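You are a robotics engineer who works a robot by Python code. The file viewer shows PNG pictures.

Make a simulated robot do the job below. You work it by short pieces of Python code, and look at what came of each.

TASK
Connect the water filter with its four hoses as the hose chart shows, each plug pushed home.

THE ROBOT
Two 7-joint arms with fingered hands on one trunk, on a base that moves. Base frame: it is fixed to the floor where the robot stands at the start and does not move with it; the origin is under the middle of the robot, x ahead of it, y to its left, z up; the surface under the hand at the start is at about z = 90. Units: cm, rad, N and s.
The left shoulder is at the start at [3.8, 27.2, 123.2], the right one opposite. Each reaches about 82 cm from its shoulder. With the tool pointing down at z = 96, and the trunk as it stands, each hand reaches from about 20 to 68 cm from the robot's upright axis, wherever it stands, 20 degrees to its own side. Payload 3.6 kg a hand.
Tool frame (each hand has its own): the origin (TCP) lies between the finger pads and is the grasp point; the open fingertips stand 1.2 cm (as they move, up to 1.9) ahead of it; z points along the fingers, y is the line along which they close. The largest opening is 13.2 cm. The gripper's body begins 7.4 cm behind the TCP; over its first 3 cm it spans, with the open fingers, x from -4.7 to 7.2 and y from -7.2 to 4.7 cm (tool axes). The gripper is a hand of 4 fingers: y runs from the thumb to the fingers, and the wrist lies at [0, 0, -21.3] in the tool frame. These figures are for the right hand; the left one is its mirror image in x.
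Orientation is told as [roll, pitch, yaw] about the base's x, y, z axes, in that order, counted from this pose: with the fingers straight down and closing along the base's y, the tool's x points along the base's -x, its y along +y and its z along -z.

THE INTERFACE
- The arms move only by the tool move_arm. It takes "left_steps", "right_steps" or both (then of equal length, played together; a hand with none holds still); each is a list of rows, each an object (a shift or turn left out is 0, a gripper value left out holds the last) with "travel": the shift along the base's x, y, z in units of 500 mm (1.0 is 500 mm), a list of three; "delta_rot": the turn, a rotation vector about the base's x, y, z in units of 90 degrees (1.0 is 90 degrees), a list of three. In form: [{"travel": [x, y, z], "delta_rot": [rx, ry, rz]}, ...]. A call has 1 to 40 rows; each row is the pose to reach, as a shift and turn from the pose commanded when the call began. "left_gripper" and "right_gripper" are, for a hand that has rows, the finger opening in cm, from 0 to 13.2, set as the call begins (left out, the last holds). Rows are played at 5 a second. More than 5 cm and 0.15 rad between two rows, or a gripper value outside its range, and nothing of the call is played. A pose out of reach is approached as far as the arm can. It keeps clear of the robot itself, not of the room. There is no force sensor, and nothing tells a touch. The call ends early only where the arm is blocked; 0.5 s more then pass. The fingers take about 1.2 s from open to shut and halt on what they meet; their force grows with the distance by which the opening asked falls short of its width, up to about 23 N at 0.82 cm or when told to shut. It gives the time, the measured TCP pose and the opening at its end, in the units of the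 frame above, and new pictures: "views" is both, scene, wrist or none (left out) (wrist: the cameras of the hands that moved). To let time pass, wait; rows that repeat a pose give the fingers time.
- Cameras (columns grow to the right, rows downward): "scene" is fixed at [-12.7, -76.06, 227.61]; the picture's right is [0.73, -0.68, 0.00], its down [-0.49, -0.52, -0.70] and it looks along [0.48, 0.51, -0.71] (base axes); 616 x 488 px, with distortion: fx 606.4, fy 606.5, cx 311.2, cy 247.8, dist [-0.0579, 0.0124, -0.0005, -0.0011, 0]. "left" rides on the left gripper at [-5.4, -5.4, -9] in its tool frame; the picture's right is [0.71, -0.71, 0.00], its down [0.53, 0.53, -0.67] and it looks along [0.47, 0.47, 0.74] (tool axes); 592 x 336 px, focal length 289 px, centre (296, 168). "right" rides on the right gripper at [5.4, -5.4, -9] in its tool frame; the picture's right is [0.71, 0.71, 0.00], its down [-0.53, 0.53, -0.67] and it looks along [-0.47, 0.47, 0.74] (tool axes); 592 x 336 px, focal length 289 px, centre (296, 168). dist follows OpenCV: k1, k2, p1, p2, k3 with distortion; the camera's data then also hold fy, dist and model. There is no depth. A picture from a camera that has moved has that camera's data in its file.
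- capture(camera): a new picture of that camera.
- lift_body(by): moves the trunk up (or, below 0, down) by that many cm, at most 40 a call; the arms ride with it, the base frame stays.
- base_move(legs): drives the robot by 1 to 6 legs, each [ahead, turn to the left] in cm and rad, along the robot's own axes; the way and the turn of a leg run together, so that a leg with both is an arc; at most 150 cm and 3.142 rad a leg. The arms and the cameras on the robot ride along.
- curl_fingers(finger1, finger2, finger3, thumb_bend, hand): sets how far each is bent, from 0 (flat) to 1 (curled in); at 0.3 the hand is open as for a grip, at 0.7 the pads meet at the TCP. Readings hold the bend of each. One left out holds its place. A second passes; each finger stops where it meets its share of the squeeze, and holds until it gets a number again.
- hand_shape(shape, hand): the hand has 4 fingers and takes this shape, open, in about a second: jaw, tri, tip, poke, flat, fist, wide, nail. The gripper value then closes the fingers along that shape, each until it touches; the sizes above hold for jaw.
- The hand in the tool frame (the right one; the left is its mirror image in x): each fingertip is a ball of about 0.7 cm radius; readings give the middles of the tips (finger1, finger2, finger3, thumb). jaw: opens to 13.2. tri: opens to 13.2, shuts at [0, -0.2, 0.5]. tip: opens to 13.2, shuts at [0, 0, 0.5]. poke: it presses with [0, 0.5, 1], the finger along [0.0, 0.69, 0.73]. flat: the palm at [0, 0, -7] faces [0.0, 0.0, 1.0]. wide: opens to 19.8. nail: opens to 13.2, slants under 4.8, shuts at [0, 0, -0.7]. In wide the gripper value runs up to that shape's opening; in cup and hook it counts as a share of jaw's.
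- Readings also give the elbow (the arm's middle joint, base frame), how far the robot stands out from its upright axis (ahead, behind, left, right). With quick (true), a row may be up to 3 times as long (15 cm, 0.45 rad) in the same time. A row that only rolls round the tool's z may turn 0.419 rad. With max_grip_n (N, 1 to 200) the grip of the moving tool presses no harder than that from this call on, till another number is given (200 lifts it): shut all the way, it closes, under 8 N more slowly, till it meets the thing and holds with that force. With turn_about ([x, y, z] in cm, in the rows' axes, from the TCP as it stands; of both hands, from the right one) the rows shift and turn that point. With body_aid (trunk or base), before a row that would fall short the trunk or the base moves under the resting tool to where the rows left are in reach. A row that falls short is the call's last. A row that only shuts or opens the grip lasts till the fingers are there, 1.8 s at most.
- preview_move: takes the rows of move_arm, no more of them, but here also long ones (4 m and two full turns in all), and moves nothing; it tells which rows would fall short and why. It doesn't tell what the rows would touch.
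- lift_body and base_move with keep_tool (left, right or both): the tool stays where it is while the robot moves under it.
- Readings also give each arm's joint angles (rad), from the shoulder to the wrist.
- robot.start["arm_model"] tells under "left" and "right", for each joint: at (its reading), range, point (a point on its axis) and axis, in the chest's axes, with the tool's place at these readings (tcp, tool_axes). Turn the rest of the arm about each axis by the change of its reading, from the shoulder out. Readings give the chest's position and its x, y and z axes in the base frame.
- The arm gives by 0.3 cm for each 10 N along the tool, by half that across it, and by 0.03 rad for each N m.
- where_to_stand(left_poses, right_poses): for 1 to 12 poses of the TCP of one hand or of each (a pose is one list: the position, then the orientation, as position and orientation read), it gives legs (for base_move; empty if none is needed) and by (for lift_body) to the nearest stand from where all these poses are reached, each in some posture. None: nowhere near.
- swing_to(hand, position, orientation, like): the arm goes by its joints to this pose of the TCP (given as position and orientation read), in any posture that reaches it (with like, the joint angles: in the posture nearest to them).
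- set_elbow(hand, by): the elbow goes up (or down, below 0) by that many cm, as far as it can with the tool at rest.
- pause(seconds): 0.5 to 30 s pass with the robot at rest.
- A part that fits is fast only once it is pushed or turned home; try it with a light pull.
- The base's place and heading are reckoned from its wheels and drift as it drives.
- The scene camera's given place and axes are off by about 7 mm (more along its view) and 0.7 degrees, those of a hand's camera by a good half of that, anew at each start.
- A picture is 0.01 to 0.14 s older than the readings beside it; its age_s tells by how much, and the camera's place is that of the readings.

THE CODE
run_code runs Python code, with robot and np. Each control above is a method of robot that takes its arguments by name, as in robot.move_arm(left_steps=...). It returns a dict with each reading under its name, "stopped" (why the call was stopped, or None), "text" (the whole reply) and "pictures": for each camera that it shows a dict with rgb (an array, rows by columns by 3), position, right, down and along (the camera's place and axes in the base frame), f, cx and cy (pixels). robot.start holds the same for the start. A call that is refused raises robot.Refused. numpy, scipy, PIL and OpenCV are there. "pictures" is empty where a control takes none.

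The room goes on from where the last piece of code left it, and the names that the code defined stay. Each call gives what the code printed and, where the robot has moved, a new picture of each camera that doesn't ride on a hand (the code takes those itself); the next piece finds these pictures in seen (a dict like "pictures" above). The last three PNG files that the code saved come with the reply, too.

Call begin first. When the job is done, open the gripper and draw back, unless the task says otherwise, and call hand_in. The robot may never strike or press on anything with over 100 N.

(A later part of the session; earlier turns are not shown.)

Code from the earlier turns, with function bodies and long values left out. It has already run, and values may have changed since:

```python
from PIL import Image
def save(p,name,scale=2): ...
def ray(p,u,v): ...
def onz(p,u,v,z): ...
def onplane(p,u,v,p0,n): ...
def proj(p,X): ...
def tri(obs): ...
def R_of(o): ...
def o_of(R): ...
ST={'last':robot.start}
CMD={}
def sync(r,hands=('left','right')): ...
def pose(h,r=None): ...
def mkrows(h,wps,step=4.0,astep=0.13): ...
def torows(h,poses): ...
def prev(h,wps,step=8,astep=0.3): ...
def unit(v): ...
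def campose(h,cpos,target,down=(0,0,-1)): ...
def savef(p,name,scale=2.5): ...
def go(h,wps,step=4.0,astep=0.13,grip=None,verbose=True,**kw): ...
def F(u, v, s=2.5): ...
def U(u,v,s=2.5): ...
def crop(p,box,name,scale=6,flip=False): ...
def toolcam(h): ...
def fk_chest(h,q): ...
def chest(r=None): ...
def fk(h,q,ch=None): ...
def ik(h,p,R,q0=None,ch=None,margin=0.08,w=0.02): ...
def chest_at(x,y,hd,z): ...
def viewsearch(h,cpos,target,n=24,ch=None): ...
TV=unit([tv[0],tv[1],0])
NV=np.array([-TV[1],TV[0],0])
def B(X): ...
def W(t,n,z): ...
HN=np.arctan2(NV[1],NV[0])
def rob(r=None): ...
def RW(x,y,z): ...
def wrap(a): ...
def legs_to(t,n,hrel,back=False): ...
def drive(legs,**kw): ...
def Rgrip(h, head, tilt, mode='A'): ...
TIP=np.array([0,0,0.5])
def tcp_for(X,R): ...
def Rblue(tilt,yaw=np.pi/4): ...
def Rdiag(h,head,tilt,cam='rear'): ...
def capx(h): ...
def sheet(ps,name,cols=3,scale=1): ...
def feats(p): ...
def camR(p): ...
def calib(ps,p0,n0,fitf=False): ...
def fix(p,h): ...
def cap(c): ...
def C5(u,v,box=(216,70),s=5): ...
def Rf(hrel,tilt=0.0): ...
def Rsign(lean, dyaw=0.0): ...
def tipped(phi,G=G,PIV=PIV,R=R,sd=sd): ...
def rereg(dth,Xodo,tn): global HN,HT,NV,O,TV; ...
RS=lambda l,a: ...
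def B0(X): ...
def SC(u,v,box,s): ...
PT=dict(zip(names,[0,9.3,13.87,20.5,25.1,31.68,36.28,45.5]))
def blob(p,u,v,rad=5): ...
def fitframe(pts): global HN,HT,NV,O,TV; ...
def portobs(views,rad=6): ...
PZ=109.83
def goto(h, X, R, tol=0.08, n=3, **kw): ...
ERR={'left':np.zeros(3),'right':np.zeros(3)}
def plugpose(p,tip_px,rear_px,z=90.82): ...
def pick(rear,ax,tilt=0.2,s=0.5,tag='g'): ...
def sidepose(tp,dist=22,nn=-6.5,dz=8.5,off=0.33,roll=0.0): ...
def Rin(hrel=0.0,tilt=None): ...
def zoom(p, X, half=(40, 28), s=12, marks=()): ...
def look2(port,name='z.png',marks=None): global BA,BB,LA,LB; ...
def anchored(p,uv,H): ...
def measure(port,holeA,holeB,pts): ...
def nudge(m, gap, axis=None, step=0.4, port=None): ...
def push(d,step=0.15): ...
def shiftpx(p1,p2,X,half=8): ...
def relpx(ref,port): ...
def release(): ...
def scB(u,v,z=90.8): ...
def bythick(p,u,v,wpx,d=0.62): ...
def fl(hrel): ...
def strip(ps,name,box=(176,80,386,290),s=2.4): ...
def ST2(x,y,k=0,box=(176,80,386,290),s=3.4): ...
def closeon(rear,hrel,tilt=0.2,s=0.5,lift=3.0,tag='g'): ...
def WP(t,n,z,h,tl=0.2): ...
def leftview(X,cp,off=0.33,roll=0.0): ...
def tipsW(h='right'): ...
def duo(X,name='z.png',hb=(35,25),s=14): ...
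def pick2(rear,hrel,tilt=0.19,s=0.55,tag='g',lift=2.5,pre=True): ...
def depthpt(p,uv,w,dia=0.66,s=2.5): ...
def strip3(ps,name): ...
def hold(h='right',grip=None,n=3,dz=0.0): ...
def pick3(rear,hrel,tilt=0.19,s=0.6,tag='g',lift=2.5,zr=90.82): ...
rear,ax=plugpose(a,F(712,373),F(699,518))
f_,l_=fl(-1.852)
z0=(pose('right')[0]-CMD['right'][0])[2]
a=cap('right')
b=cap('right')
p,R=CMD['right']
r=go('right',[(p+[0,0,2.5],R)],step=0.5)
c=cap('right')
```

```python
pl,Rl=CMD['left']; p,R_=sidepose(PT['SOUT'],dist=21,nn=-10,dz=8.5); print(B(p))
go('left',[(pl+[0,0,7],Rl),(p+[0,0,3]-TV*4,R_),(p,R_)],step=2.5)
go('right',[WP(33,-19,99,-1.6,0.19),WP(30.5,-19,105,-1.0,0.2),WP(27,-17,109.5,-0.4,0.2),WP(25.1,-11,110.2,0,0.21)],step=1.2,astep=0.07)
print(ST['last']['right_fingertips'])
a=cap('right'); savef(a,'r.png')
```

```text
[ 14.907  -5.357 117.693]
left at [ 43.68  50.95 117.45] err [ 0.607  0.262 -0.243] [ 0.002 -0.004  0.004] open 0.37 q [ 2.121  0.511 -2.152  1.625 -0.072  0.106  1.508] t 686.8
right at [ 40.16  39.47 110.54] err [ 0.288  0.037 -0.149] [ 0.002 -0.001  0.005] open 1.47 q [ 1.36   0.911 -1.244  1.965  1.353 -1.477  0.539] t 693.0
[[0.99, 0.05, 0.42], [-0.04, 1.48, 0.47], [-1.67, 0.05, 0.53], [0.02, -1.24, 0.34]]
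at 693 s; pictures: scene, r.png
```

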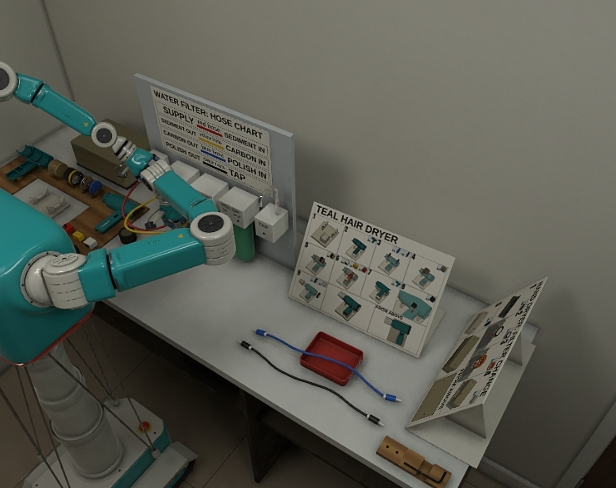

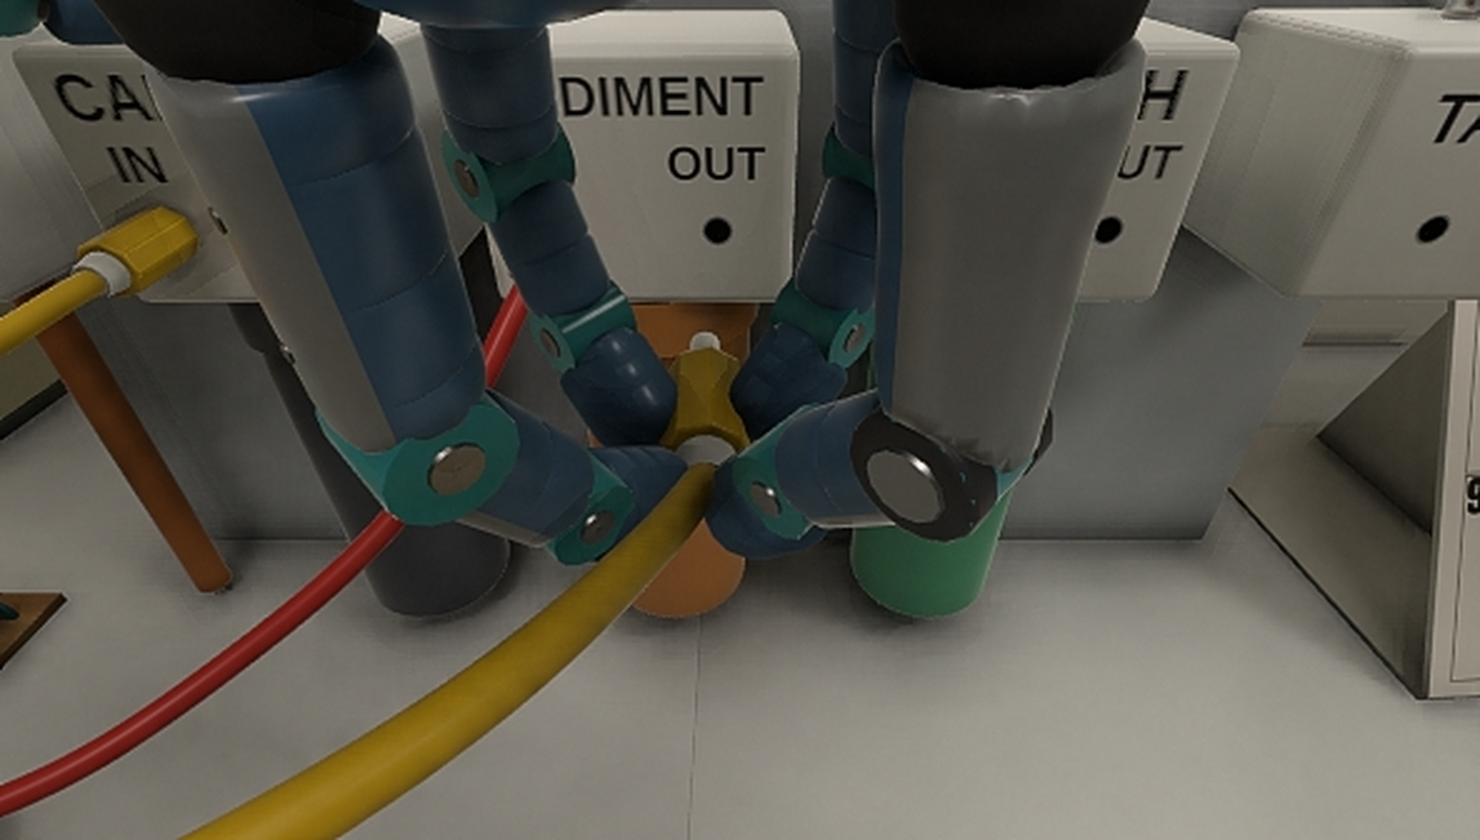

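```python
goto('right',W(PT['SOUT'],-5.3,PZ+0.1),Rin(0,0.22),step=1.0)
look2('SOUT')
```

```text
right tips at [ 25.059  -5.332 109.962] err [-0.033  0.009  0.032] ang [-0.003  0.003  0.001] open 1.47 q [ 1.37  0.84 -1.25  1.74  1.35 -1.45  0.39] t 696.0
at 697 s; pictures: scene, z.png
```

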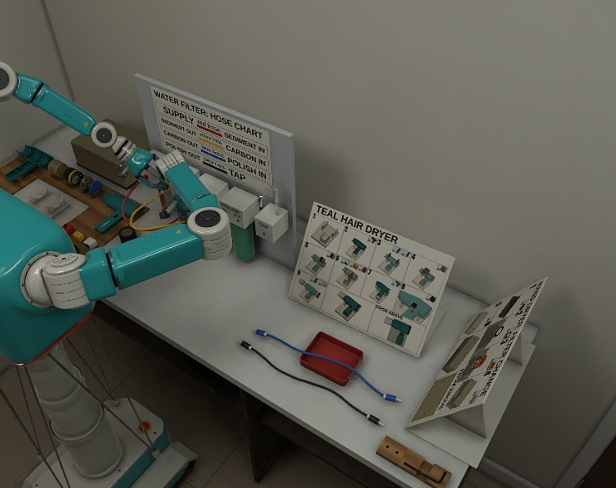

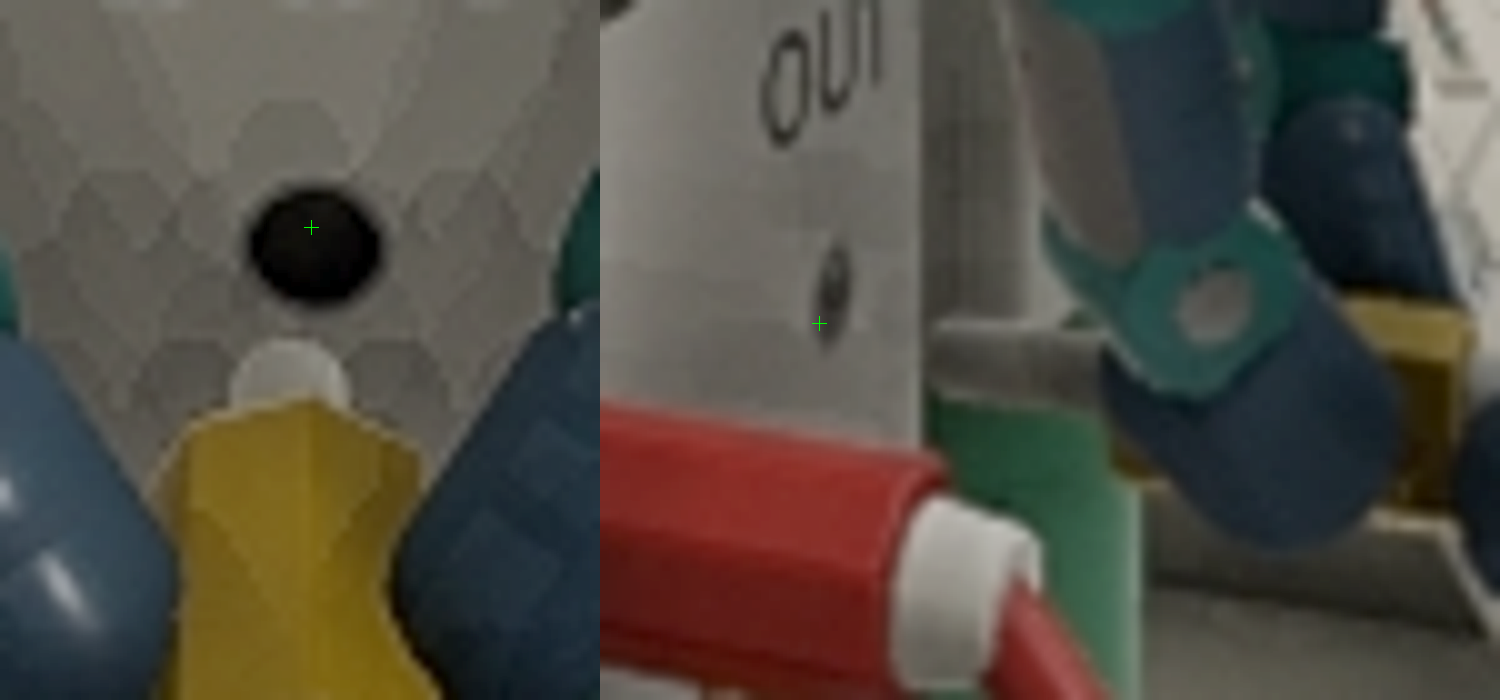

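```python
m=measure('SOUT',(316,245),(833,297),dict(tip=((289,392),(930,358)),base=((290,530),(1120,375)),rear=((288,880),(1478,418))))
```

```text
tip t,n,z from hole [-0.12 -0.9  -0.33] | full tri [-0.12 -0.91 -0.37] [0.05 0.05]
base t,n,z from hole [-0.05 -2.46 -0.26] | full tri [-0.04 -2.47 -0.3 ] [0.04 0.04]
rear t,n,z from hole [ 0.06 -5.2  -0.21] | full tri [ 0.07 -5.24 -0.27] [0.06 0.06]
at 697 s; pictures: none, as the robot has not moved
```

```python
nudge(np.array([-0.12,-0.9,-0.35]),0.3,axis=[-0.04,1,-0.028],port='SOUT')
look2('SOUT')
```

```text
right at [ 45.89  40.93 110.54] err [ 0.315 -0.    -0.11 ] [-0.    -0.001  0.002] open 1.47 q [ 1.377  0.833 -1.248  1.735  1.323 -1.452  0.436] t 697.3
at 698 s; pictures: scene, z.png
```

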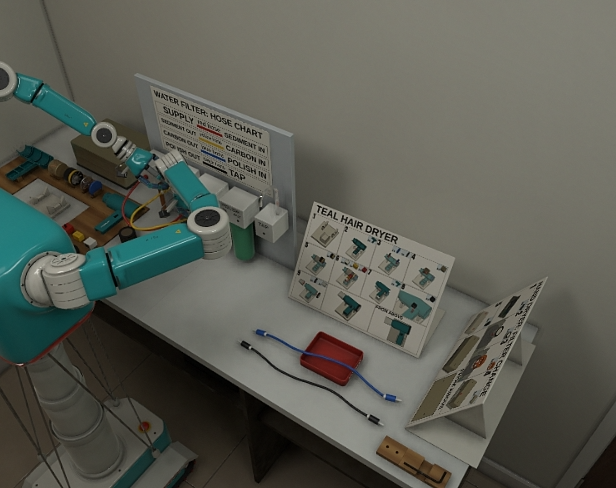

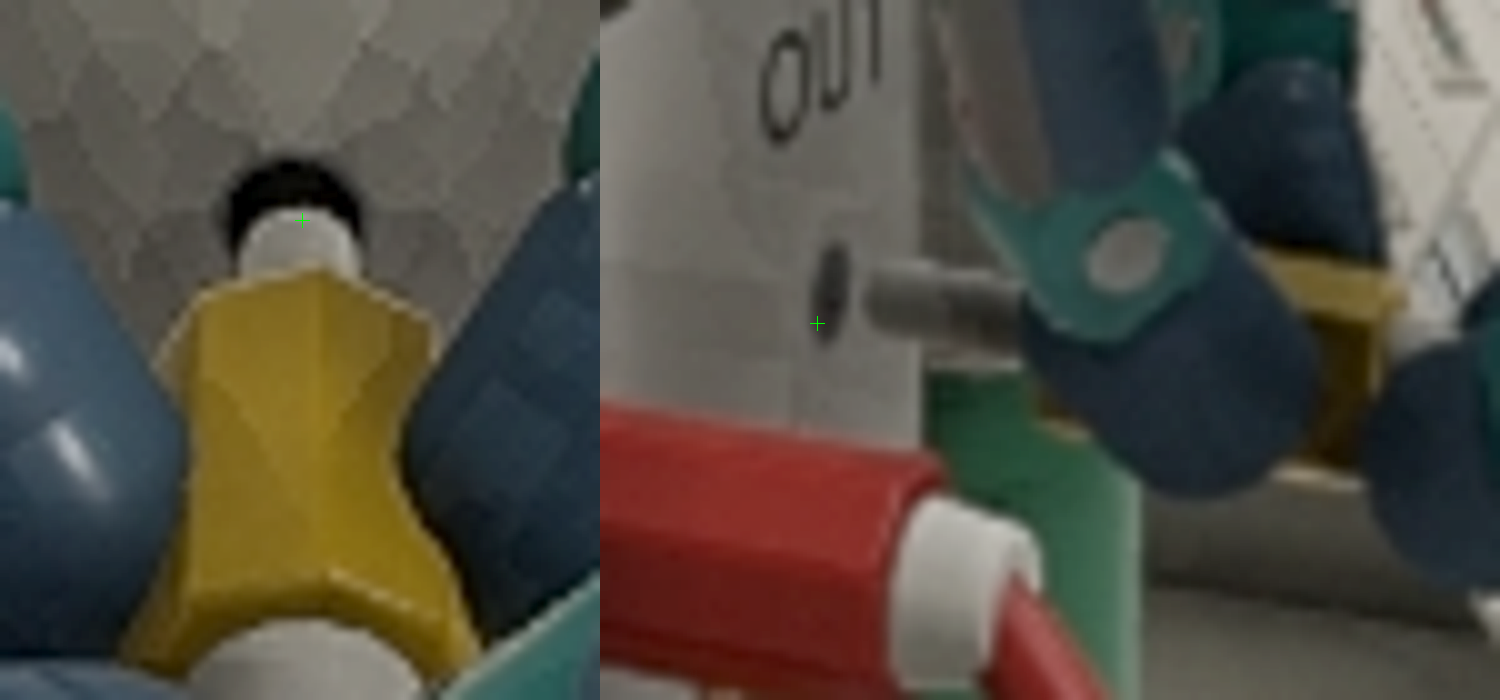

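```python
m=measure('SOUT',(293,216),(831,295),dict(tip=((301,260),(870,296)),rear=((305,735),(1400,375))))
nudge(m['tip'],0.2,port='SOUT')
p0,R0_=CMD['right']; e0=pose('right')[0]-p0
for d in (0.7,0.4,0.4):
    r=push(d)
look2('SOUT')
```

```text
tip t,n,z from hole [ 0.05 -0.32  0.02] | full tri [ 0.05 -0.34 -0.03] [0.06 0.06]
rear t,n,z from hole [ 0.07 -4.63  0.01] | full tri [ 0.07 -4.66 -0.03] [0.04 0.04]
right at [ 46.17  40.97 110.46] err [ 0.485 -0.034 -0.169] [-0.001 -0.001  0.002] open 1.47 q [ 1.377  0.826 -1.248  1.726  1.321 -1.45   0.433] t 698.3
cmd adv 0.7 lag t,n,z [-0.07 -0.21  0.05] ang [-0.001  0.002 -0.001] [[0.93, 0.02, 0.37], [-0.04, 1.48, 0.47], [-1.64, 0.1, 0.51], [-0.03, -1.15, 0.35]]
cmd adv 1.1 lag t,n,z [ 0.04 -0.3  -0.03] ang [-0.003  0.001 -0.001] [[0.93, 0.02, 0.37], [0.04, 1.38, 0.59], [-1.64, 0.1, 0.51], [-0.03, -1.15, 0.35]]
cmd adv 1.5 lag t,n,z [-0.1  -0.29  0.15] ang [-0.001  0.002 -0.001] [[0.93, 0.02, 0.37], [0.04, 1.38, 0.59], [-1.64, 0.1, 0.51], [-0.03, -1.15, 0.35]]
at 702 s; pictures: scene, z.png
```

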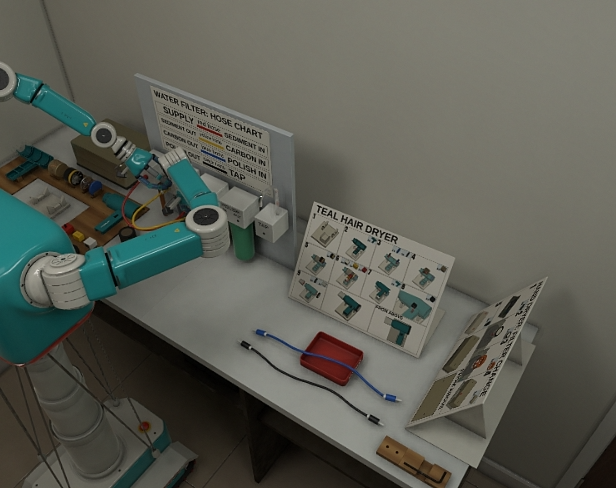

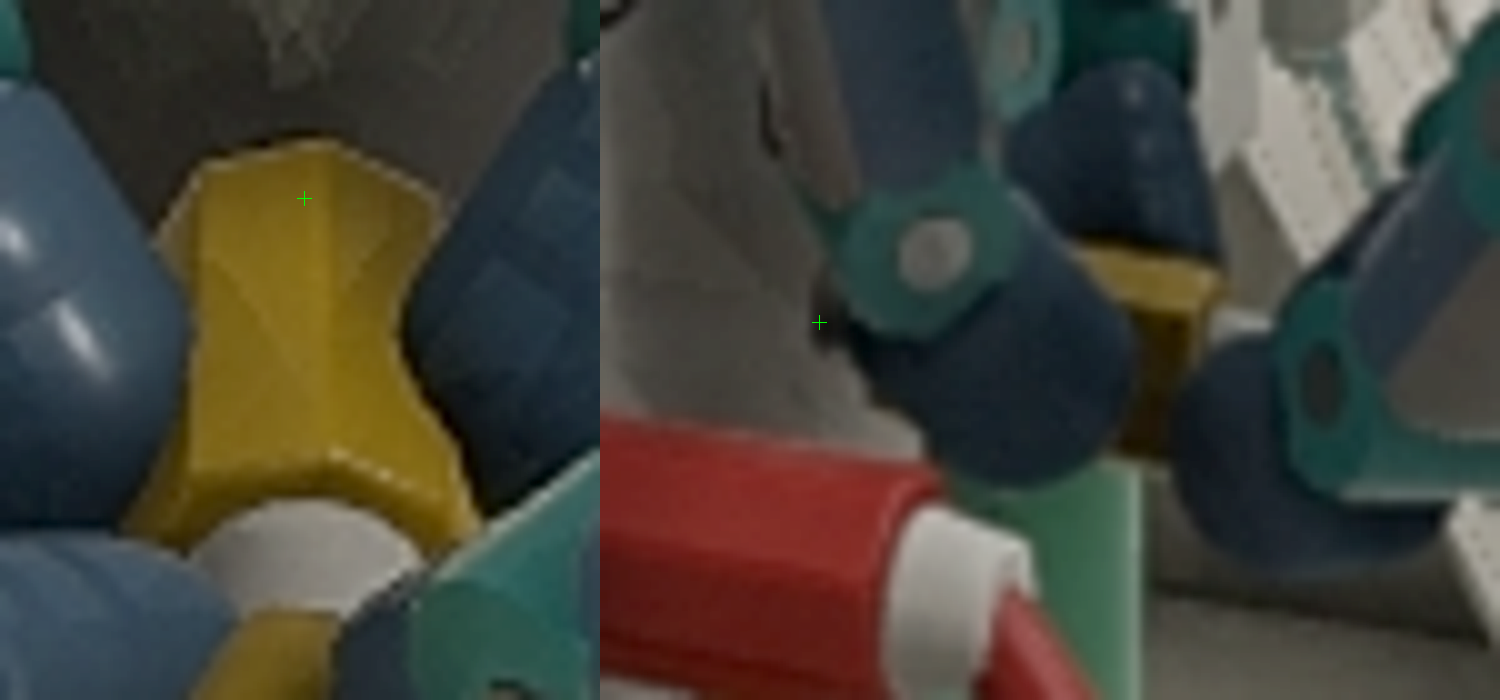

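```python
for d in (0.4,0.3,0.3,0.2):
    r=push(d)
look2('SOUT')
```

```text
cmd adv 1.9 lag t,n,z [-0.02 -0.7   0.05] ang [-0.002  0.007 -0.001] [[0.93, 0.02, 0.37], [0.04, 1.38, 0.59], [-1.64, 0.1, 0.51], [-0.03, -1.15, 0.35]]
cmd adv 2.2 lag t,n,z [ 0.04 -0.68  0.04] ang [-0.002  0.01   0.001] [[0.93, 0.02, 0.37], [0.04, 1.38, 0.59], [-1.73, -0.05, 0.55], [-0.03, -1.15, 0.35]]
cmd adv 2.5 lag t,n,z [ 0.06 -0.94  0.05] ang [-0.005  0.006  0.006] [[0.93, 0.02, 0.37], [0.04, 1.38, 0.59], [-1.73, -0.05, 0.55], [-0.03, -1.15, 0.35]]
cmd adv 2.7 lag t,n,z [-0.07 -1.17  0.06] ang [-0.002  0.     0.006] [[0.93, 0.02, 0.37], [0.04, 1.38, 0.59], [-1.73, -0.05, 0.55], [-0.03, -1.15, 0.35]]
at 705 s; pictures: scene, z.png
```

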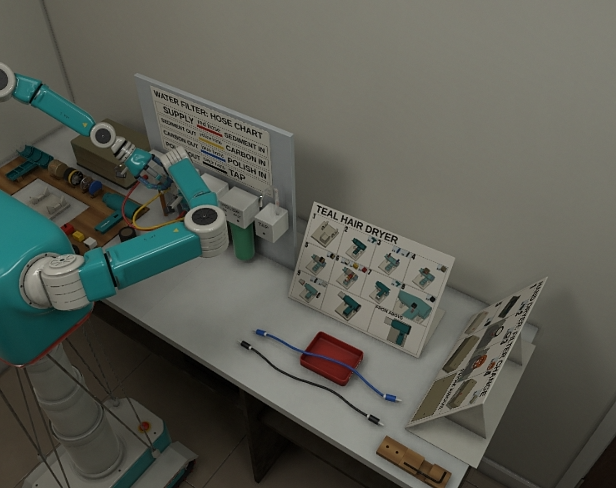

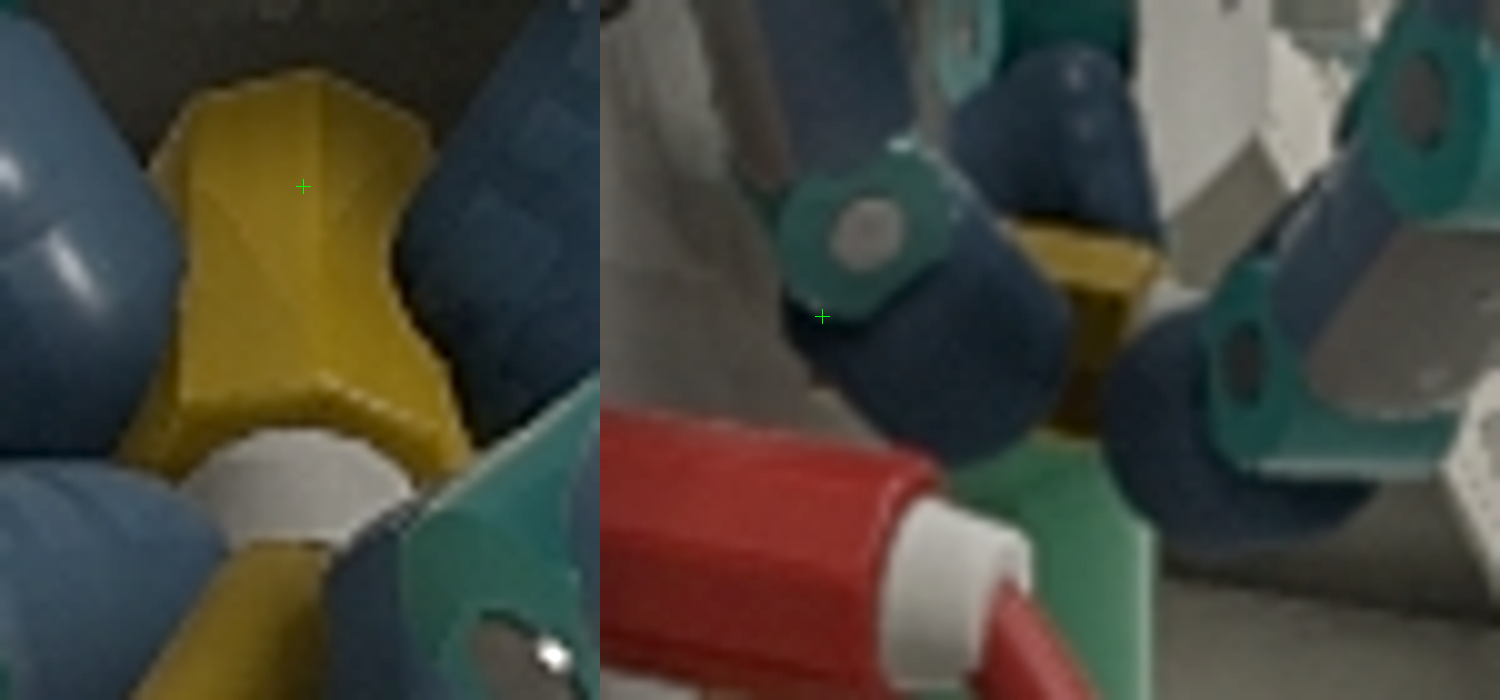

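```python
r=push(-1.05)
look2('SOUT')
```

```text
cmd adv 1.65 lag t,n,z [-0.09 -0.14  0.07] ang [ 0.002 -0.004  0.002] [[0.93, 0.02, 0.37], [0.04, 1.38, 0.59], [-1.73, -0.05, 0.55], [-0.03, -1.15, 0.35]]
at 707 s; pictures: scene, z.png
```

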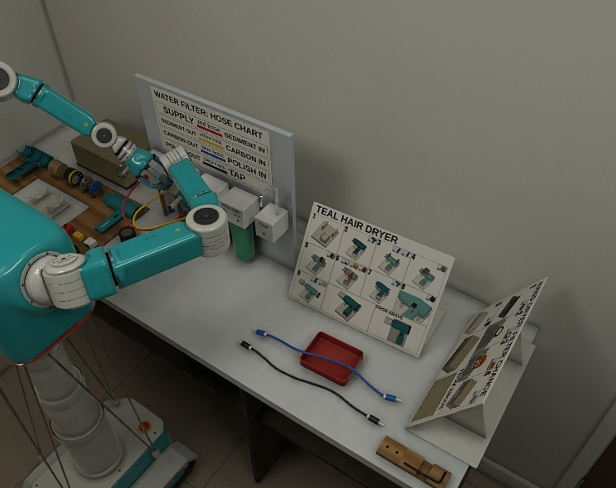

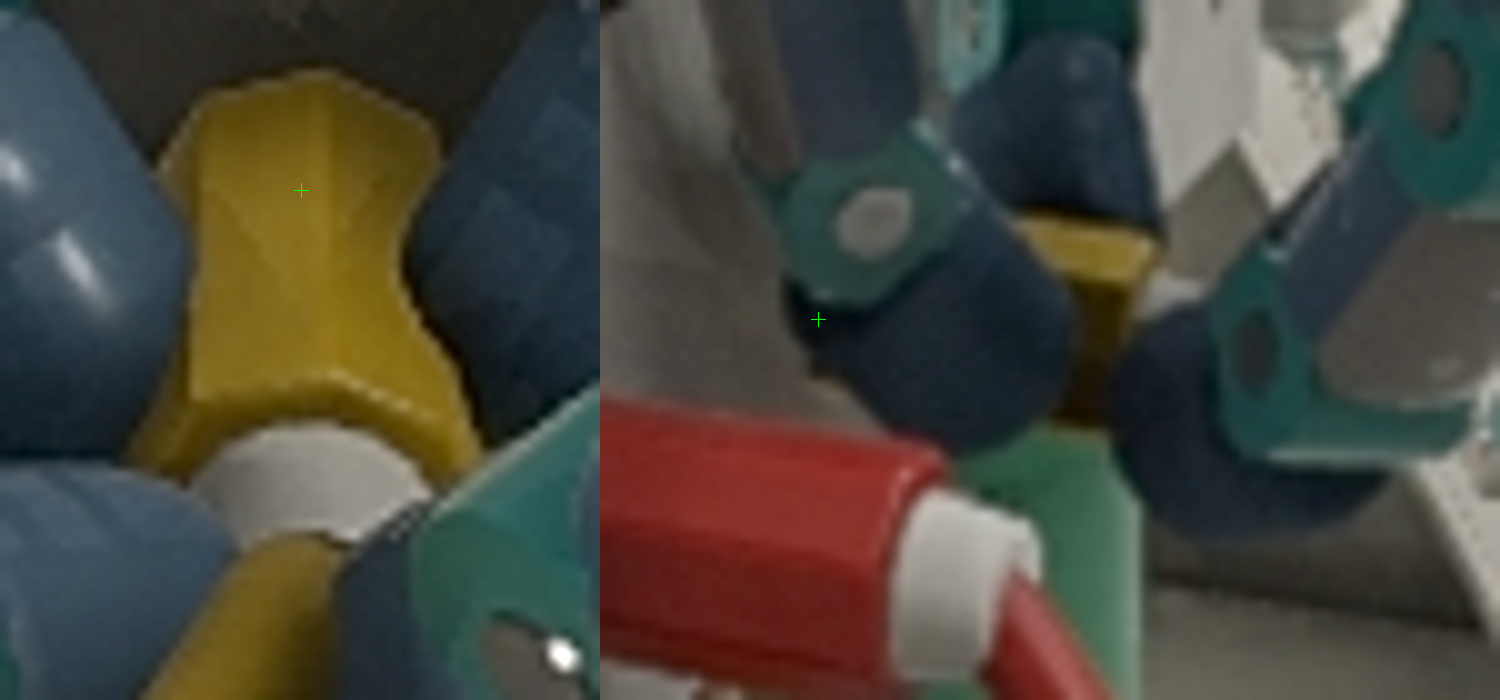

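```python
ref=LB
for d in (-0.35,-0.3):
    r=push(d); relpx(ref,'SOUT')
release()
look2('SOUT')
```

```text
cmd adv 1.3 lag t,n,z [0.01 0.31 0.02] ang [ 0.001 -0.004  0.   ] [[0.93, 0.02, 0.37], [0.04, 1.38, 0.59], [-1.73, -0.05, 0.55], [-0.03, -1.15, 0.35]]
   plug [-1.6  0.4] 0.98 box [-1.6 -0.4] 0.99 plug-box [0.  0.8]
cmd adv 1.0 lag t,n,z [-0.14  0.46  0.18] ang [ 0.001 -0.007 -0.001] [[0.93, 0.02, 0.37], [0.04, 1.38, 0.59], [-1.73, -0.05, 0.55], [-0.03, -1.15, 0.35]]
   plug [-4.6  0.6] 0.97 box [-2.  0.] 0.98 plug-box [-2.6  0.6]
right at [ 43.6   40.43 117.48] err [ 0.402  0.025 -0.149] [0.    0.001 0.001] open 3.57 q [ 1.461  0.89  -1.168  1.829  1.433 -1.566  0.48 ] t 716.0
at 717 s; pictures: scene, z.png
```

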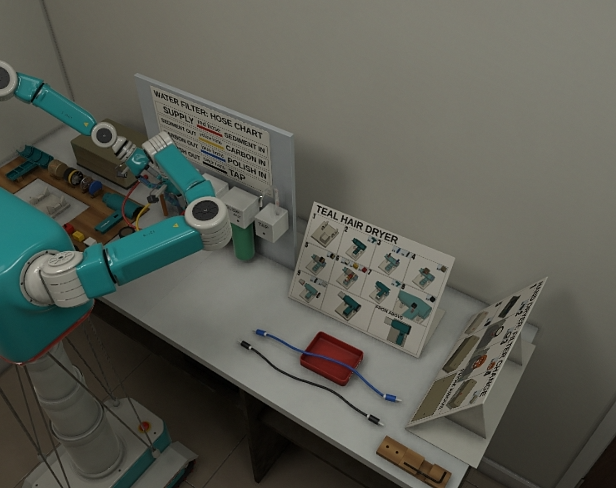

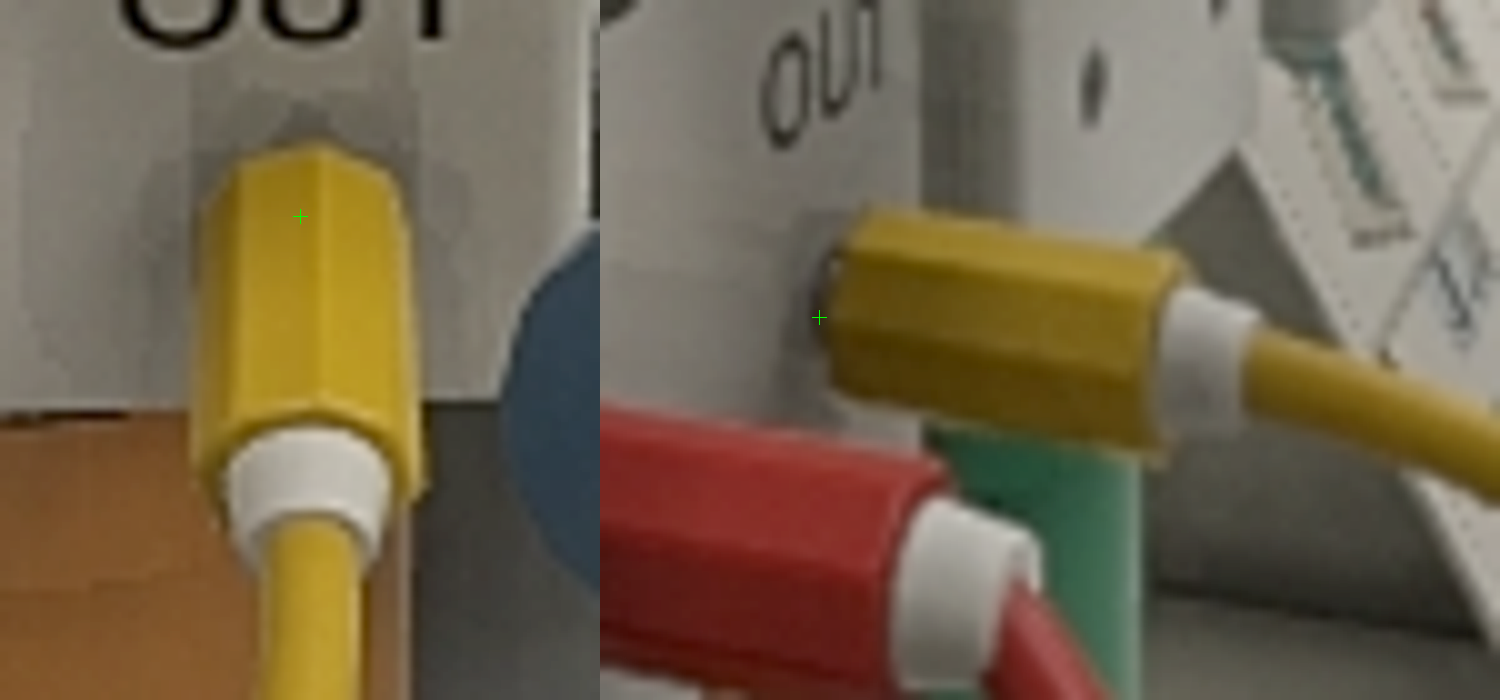

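```python
print(B(pose('right')[0]+pose('right')[1]@TIP), 'hand middle at push start', B(p0+e0+R0_@TIP))
tS=B(p0+e0+R0_@TIP)[0]
R=Rin(0,0.3)
goto('right',W(PT['SOUT']+0.05,-4.0,113),R,step=1.0,grip=3.3,n=2)
goto('right',W(PT['SOUT']+0.05,-3.7,111.3),R,step=0.5,n=1)
look2('SOUT')
```

```text
[ 24.986  -7.129 116.995] hand middle at push start [ 25.084  -4.499 109.975]
right tips at [ 25.217  -4.117 113.082] err [-0.091 -0.118  0.082] ang [-0.001  0.001  0.004] open 3.25 q [ 1.4   0.85 -1.21  1.75  1.31 -1.47  0.39] t 719.3
right tips at [ 25.031  -3.65  111.132] err [ 0.027  0.102 -0.168] ang [-0.001  0.001  0.004] open 3.25 q [ 1.37  0.83 -1.23  1.74  1.28 -1.44  0.39] t 721.3
at 722 s; pictures: scene, z.png
```

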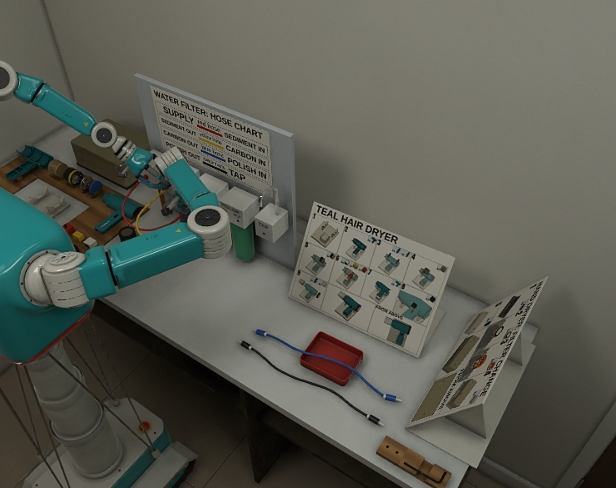

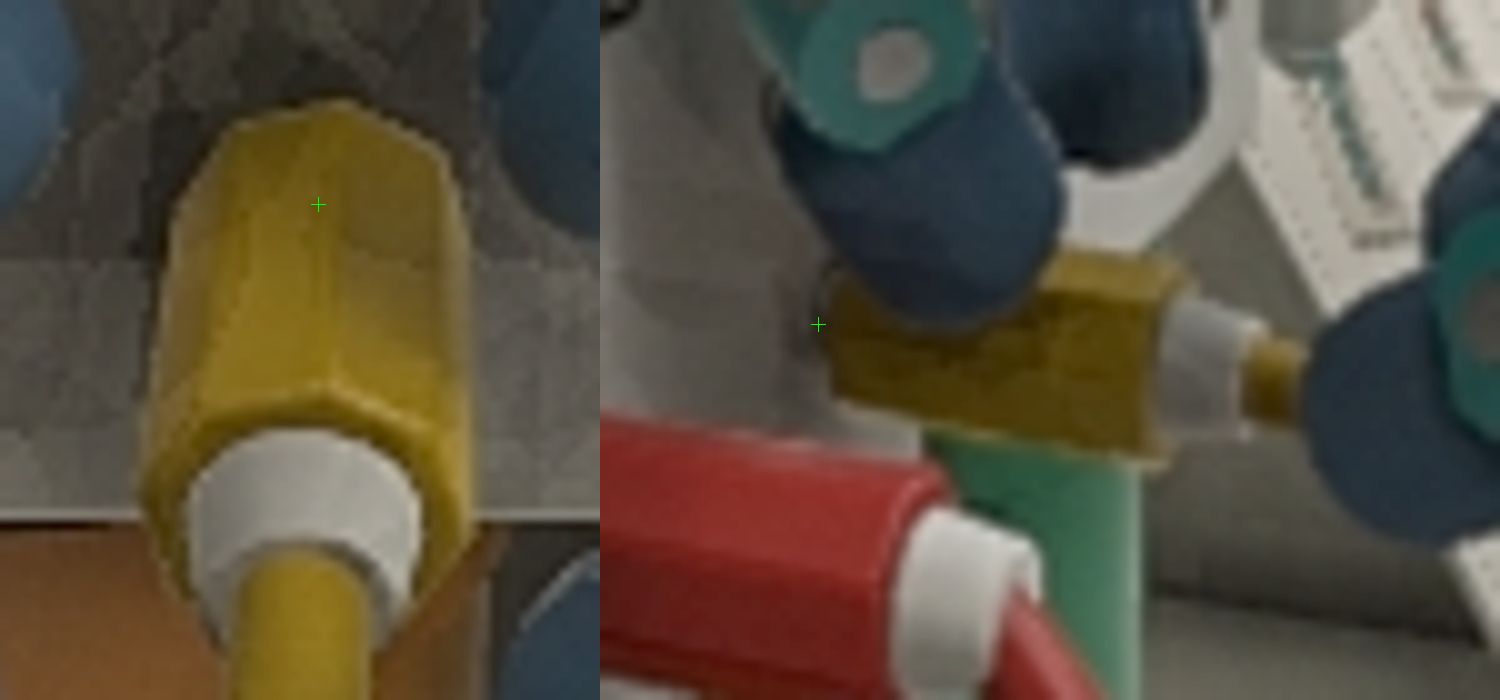

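```python
goto('right',W(25.18,-3.6,109.95),R,step=0.4,n=2,tol=0.06)
look2('SOUT','z1.png')
hold(grip=0,n=6); print(ST['last']['right_fingertips'])
look2('SOUT','z2.png')
```

```text
right tips at [ 25.21   -3.889 109.972] err [-0.273 -0.097  0.022] ang [-0.001  0.001  0.005] open 3.25 q [ 1.35  0.83 -1.24  1.74  1.25 -1.42  0.39] t 724.2
[[1.14, 0.0, 0.62], [0.03, 1.81, 0.38], [-1.39, -0.01, 0.4], [0.02, -0.79, 0.42]]
at 727 s; pictures: scene, z1.png, z2.png
```

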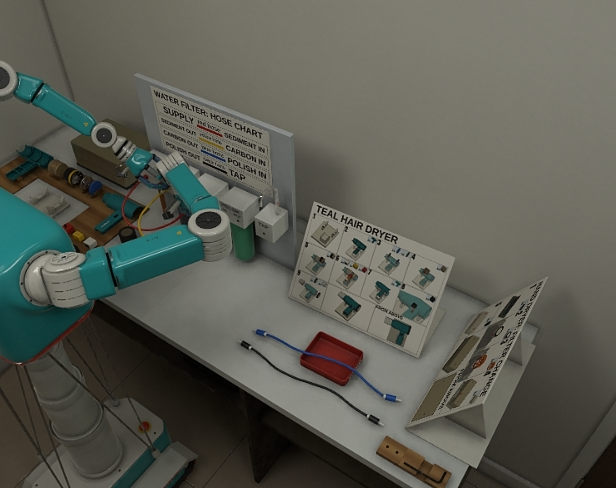

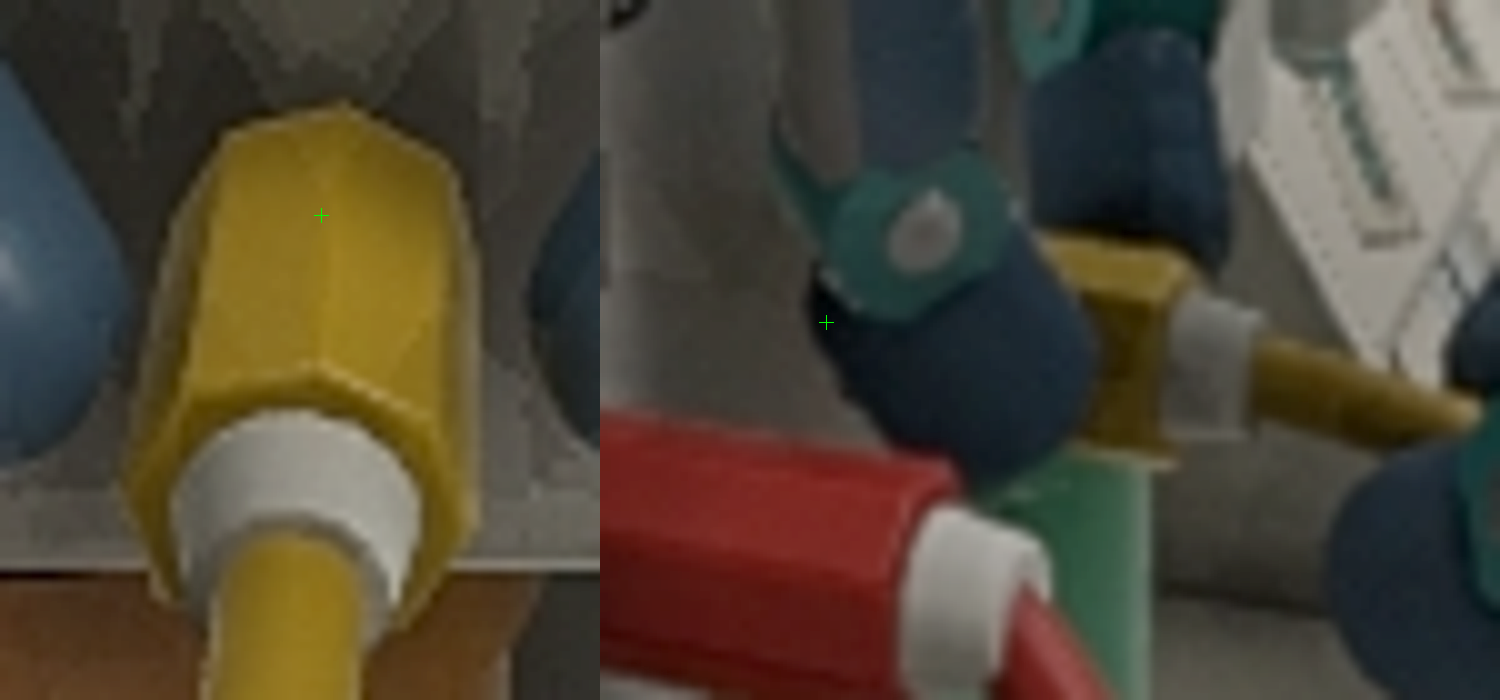

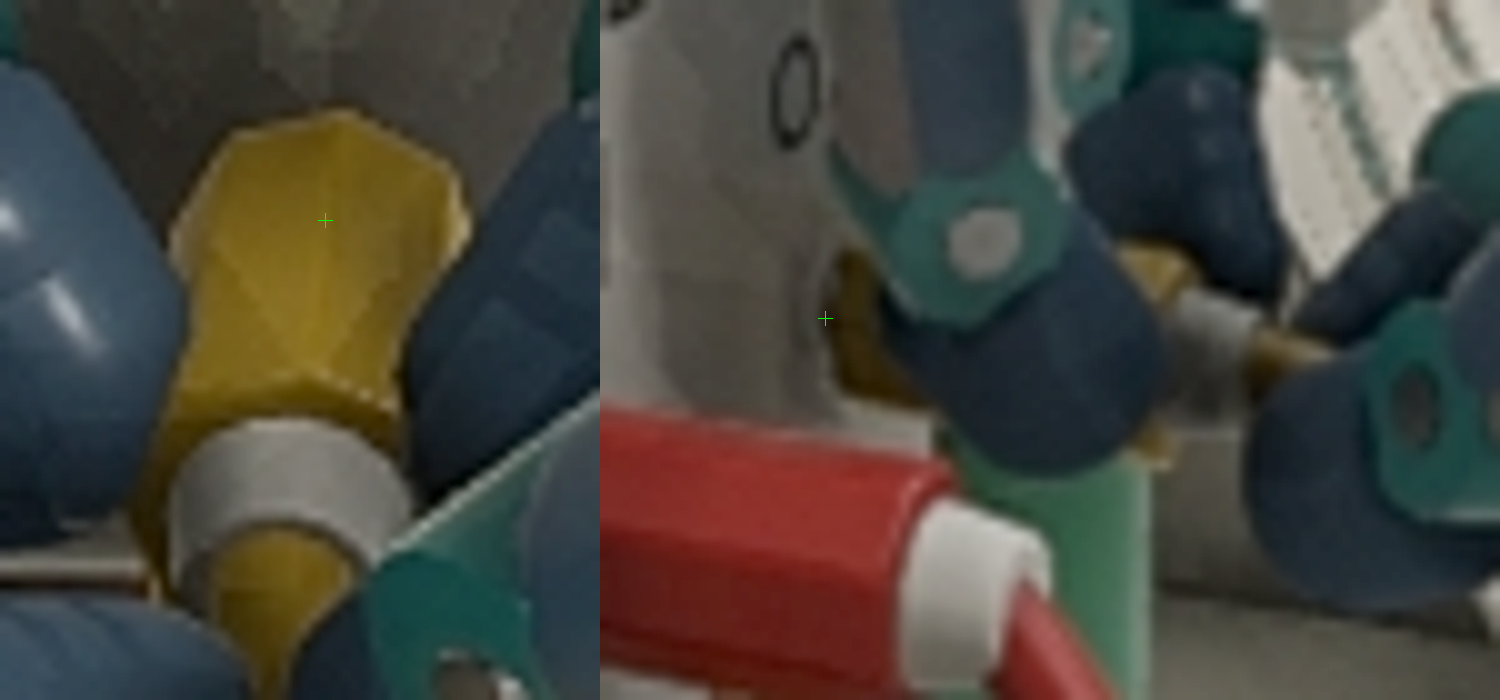

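```python
p0,R0_=CMD['right']; e0=pose('right')[0]-p0
ims=[]
def sidecrop(port,lb=None):
    lb=lb or cap('left'); H=W(PT[port],0,PZ); z,_=zoom(lb,H-NV*1.2,half=(25,22),s=7); return z
ims.append(sidecrop('SOUT'))
for d in (0.35,0.3,0.25):
    r=push(d); ims.append(sidecrop('SOUT'))
Image.fromarray(np.hstack(ims)).save('z.png')
```

```text
cmd adv 0.35 lag t,n,z [ 0.19 -0.23  0.02] ang [-0.001  0.003  0.005] [[1.17, -0.02, 0.53], [0.03, 1.81, 0.38], [-1.39, -0.01, 0.4], [0.02, -0.79, 0.42]]
cmd adv 0.65 lag t,n,z [ 0.18 -0.5   0.04] ang [-0.002  0.008  0.007] [[1.17, -0.02, 0.53], [0.03, 1.81, 0.38], [-1.39, -0.01, 0.4], [0.02, -0.79, 0.42]]
cmd adv 0.9 lag t,n,z [ 0.05 -0.4   0.  ] ang [-0.003  0.011  0.004] [[1.17, -0.02, 0.53], [0.03, 1.81, 0.38], [-1.39, -0.01, 0.4], [0.02, -0.79, 0.42]]
at 730 s; pictures: scene, z.png
```

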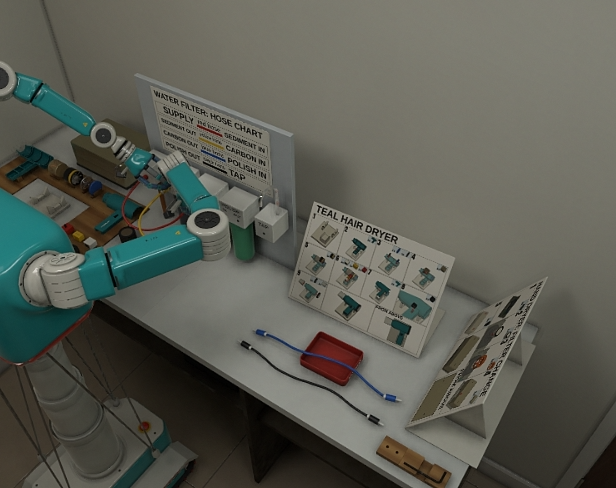

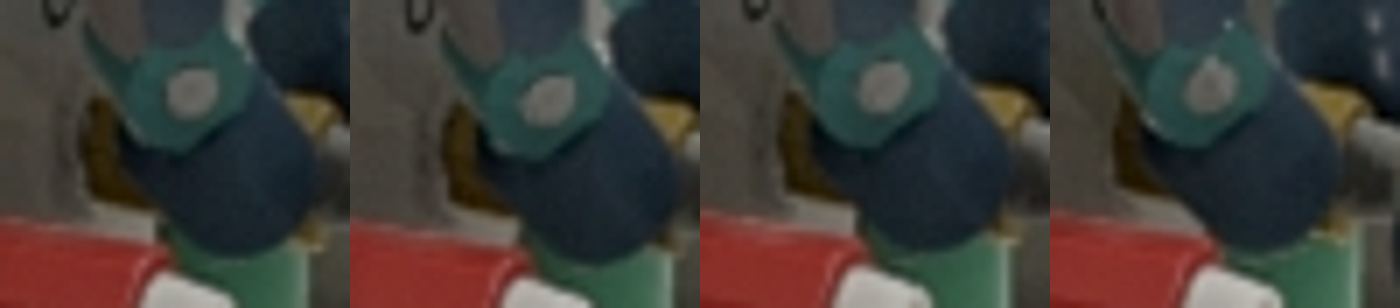

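```python
ims=[ims[-1]]
for d in (0.2,0.15):
    r=push(d); ims.append(sidecrop('SOUT'))
r=push(-0.75); ims.append(sidecrop('SOUT'))
Image.fromarray(np.hstack(ims)).save('z1.png')
look2('SOUT')
```

```text
cmd adv 1.1 lag t,n,z [ 0.05 -0.59  0.02] ang [-0.004  0.012  0.006] [[1.17, -0.02, 0.53], [0.03, 1.81, 0.38], [-1.39, -0.01, 0.4], [0.02, -0.79, 0.42]]
cmd adv 1.25 lag t,n,z [ 0.05 -0.74  0.03] ang [-0.007  0.012  0.008] [[1.17, -0.02, 0.53], [0.03, 1.81, 0.38], [-1.39, -0.01, 0.4], [0.02, -0.79, 0.42]]
cmd adv 0.5 lag t,n,z [ 0.06 -0.01  0.03] ang [-0.001  0.005  0.005] [[1.17, -0.02, 0.53], [0.03, 1.81, 0.38], [-1.39, -0.01, 0.4], [0.02, -0.79, 0.42]]
at 732 s; pictures: scene, z1.png, z.png
```

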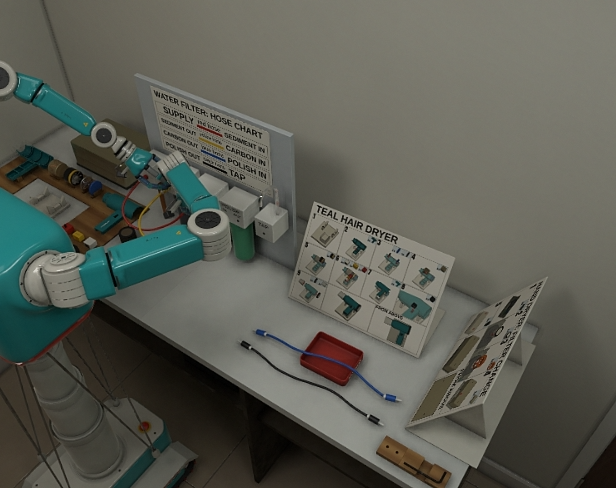

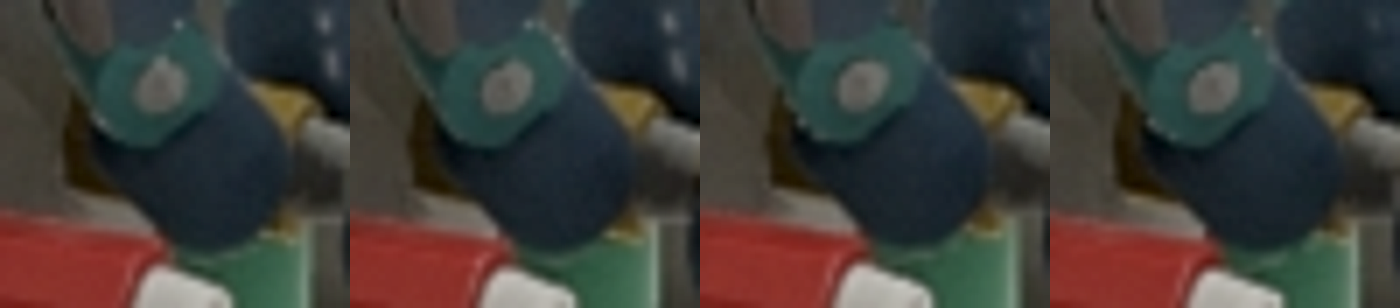

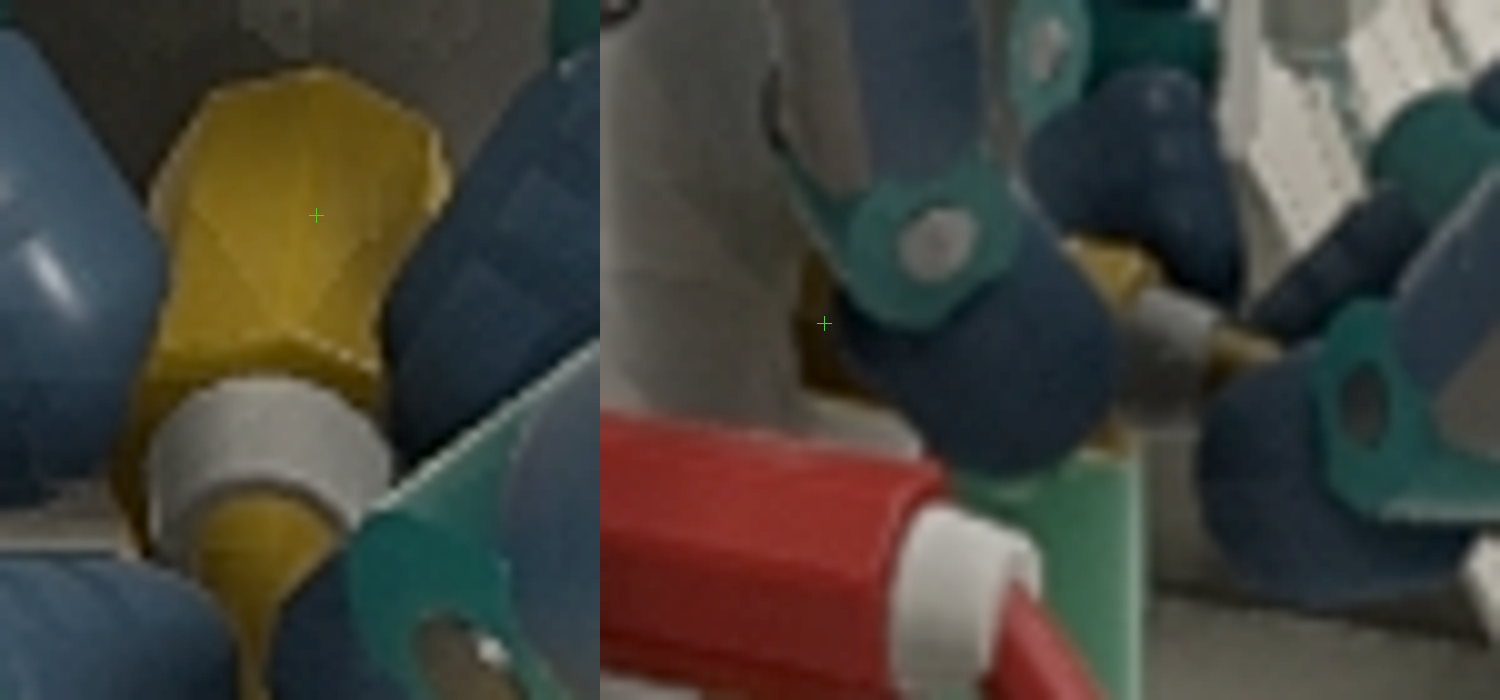

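```python
ims=[sidecrop('SOUT')]
for d in (-0.25,-0.2):
    r=push(d); ims.append(sidecrop('SOUT'))
Image.fromarray(np.hstack(ims)).save('z1.png')
release()
look2('SOUT')
```

```text
cmd adv 0.25 lag t,n,z [0.06 0.24 0.03] ang [-0.001  0.001  0.004] [[1.17, -0.02, 0.53], [0.03, 1.81, 0.38], [-1.39, -0.01, 0.4], [0.02, -0.79, 0.42]]
cmd adv 0.05 lag t,n,z [0.03 0.33 0.14] ang [-0.     0.001  0.004] [[1.17, -0.02, 0.53], [0.01, 1.83, 0.46], [-1.39, -0.01, 0.4], [0.02, -0.79, 0.42]]
right at [ 43.32  40.13 117.31] err [ 0.185  0.047 -0.205] [0.001 0.001 0.003] open 3.42 q [ 1.431  0.916 -1.157  1.895  1.372 -1.543  0.473] t 738.7
at 739 s; pictures: scene, z1.png, z.png
```

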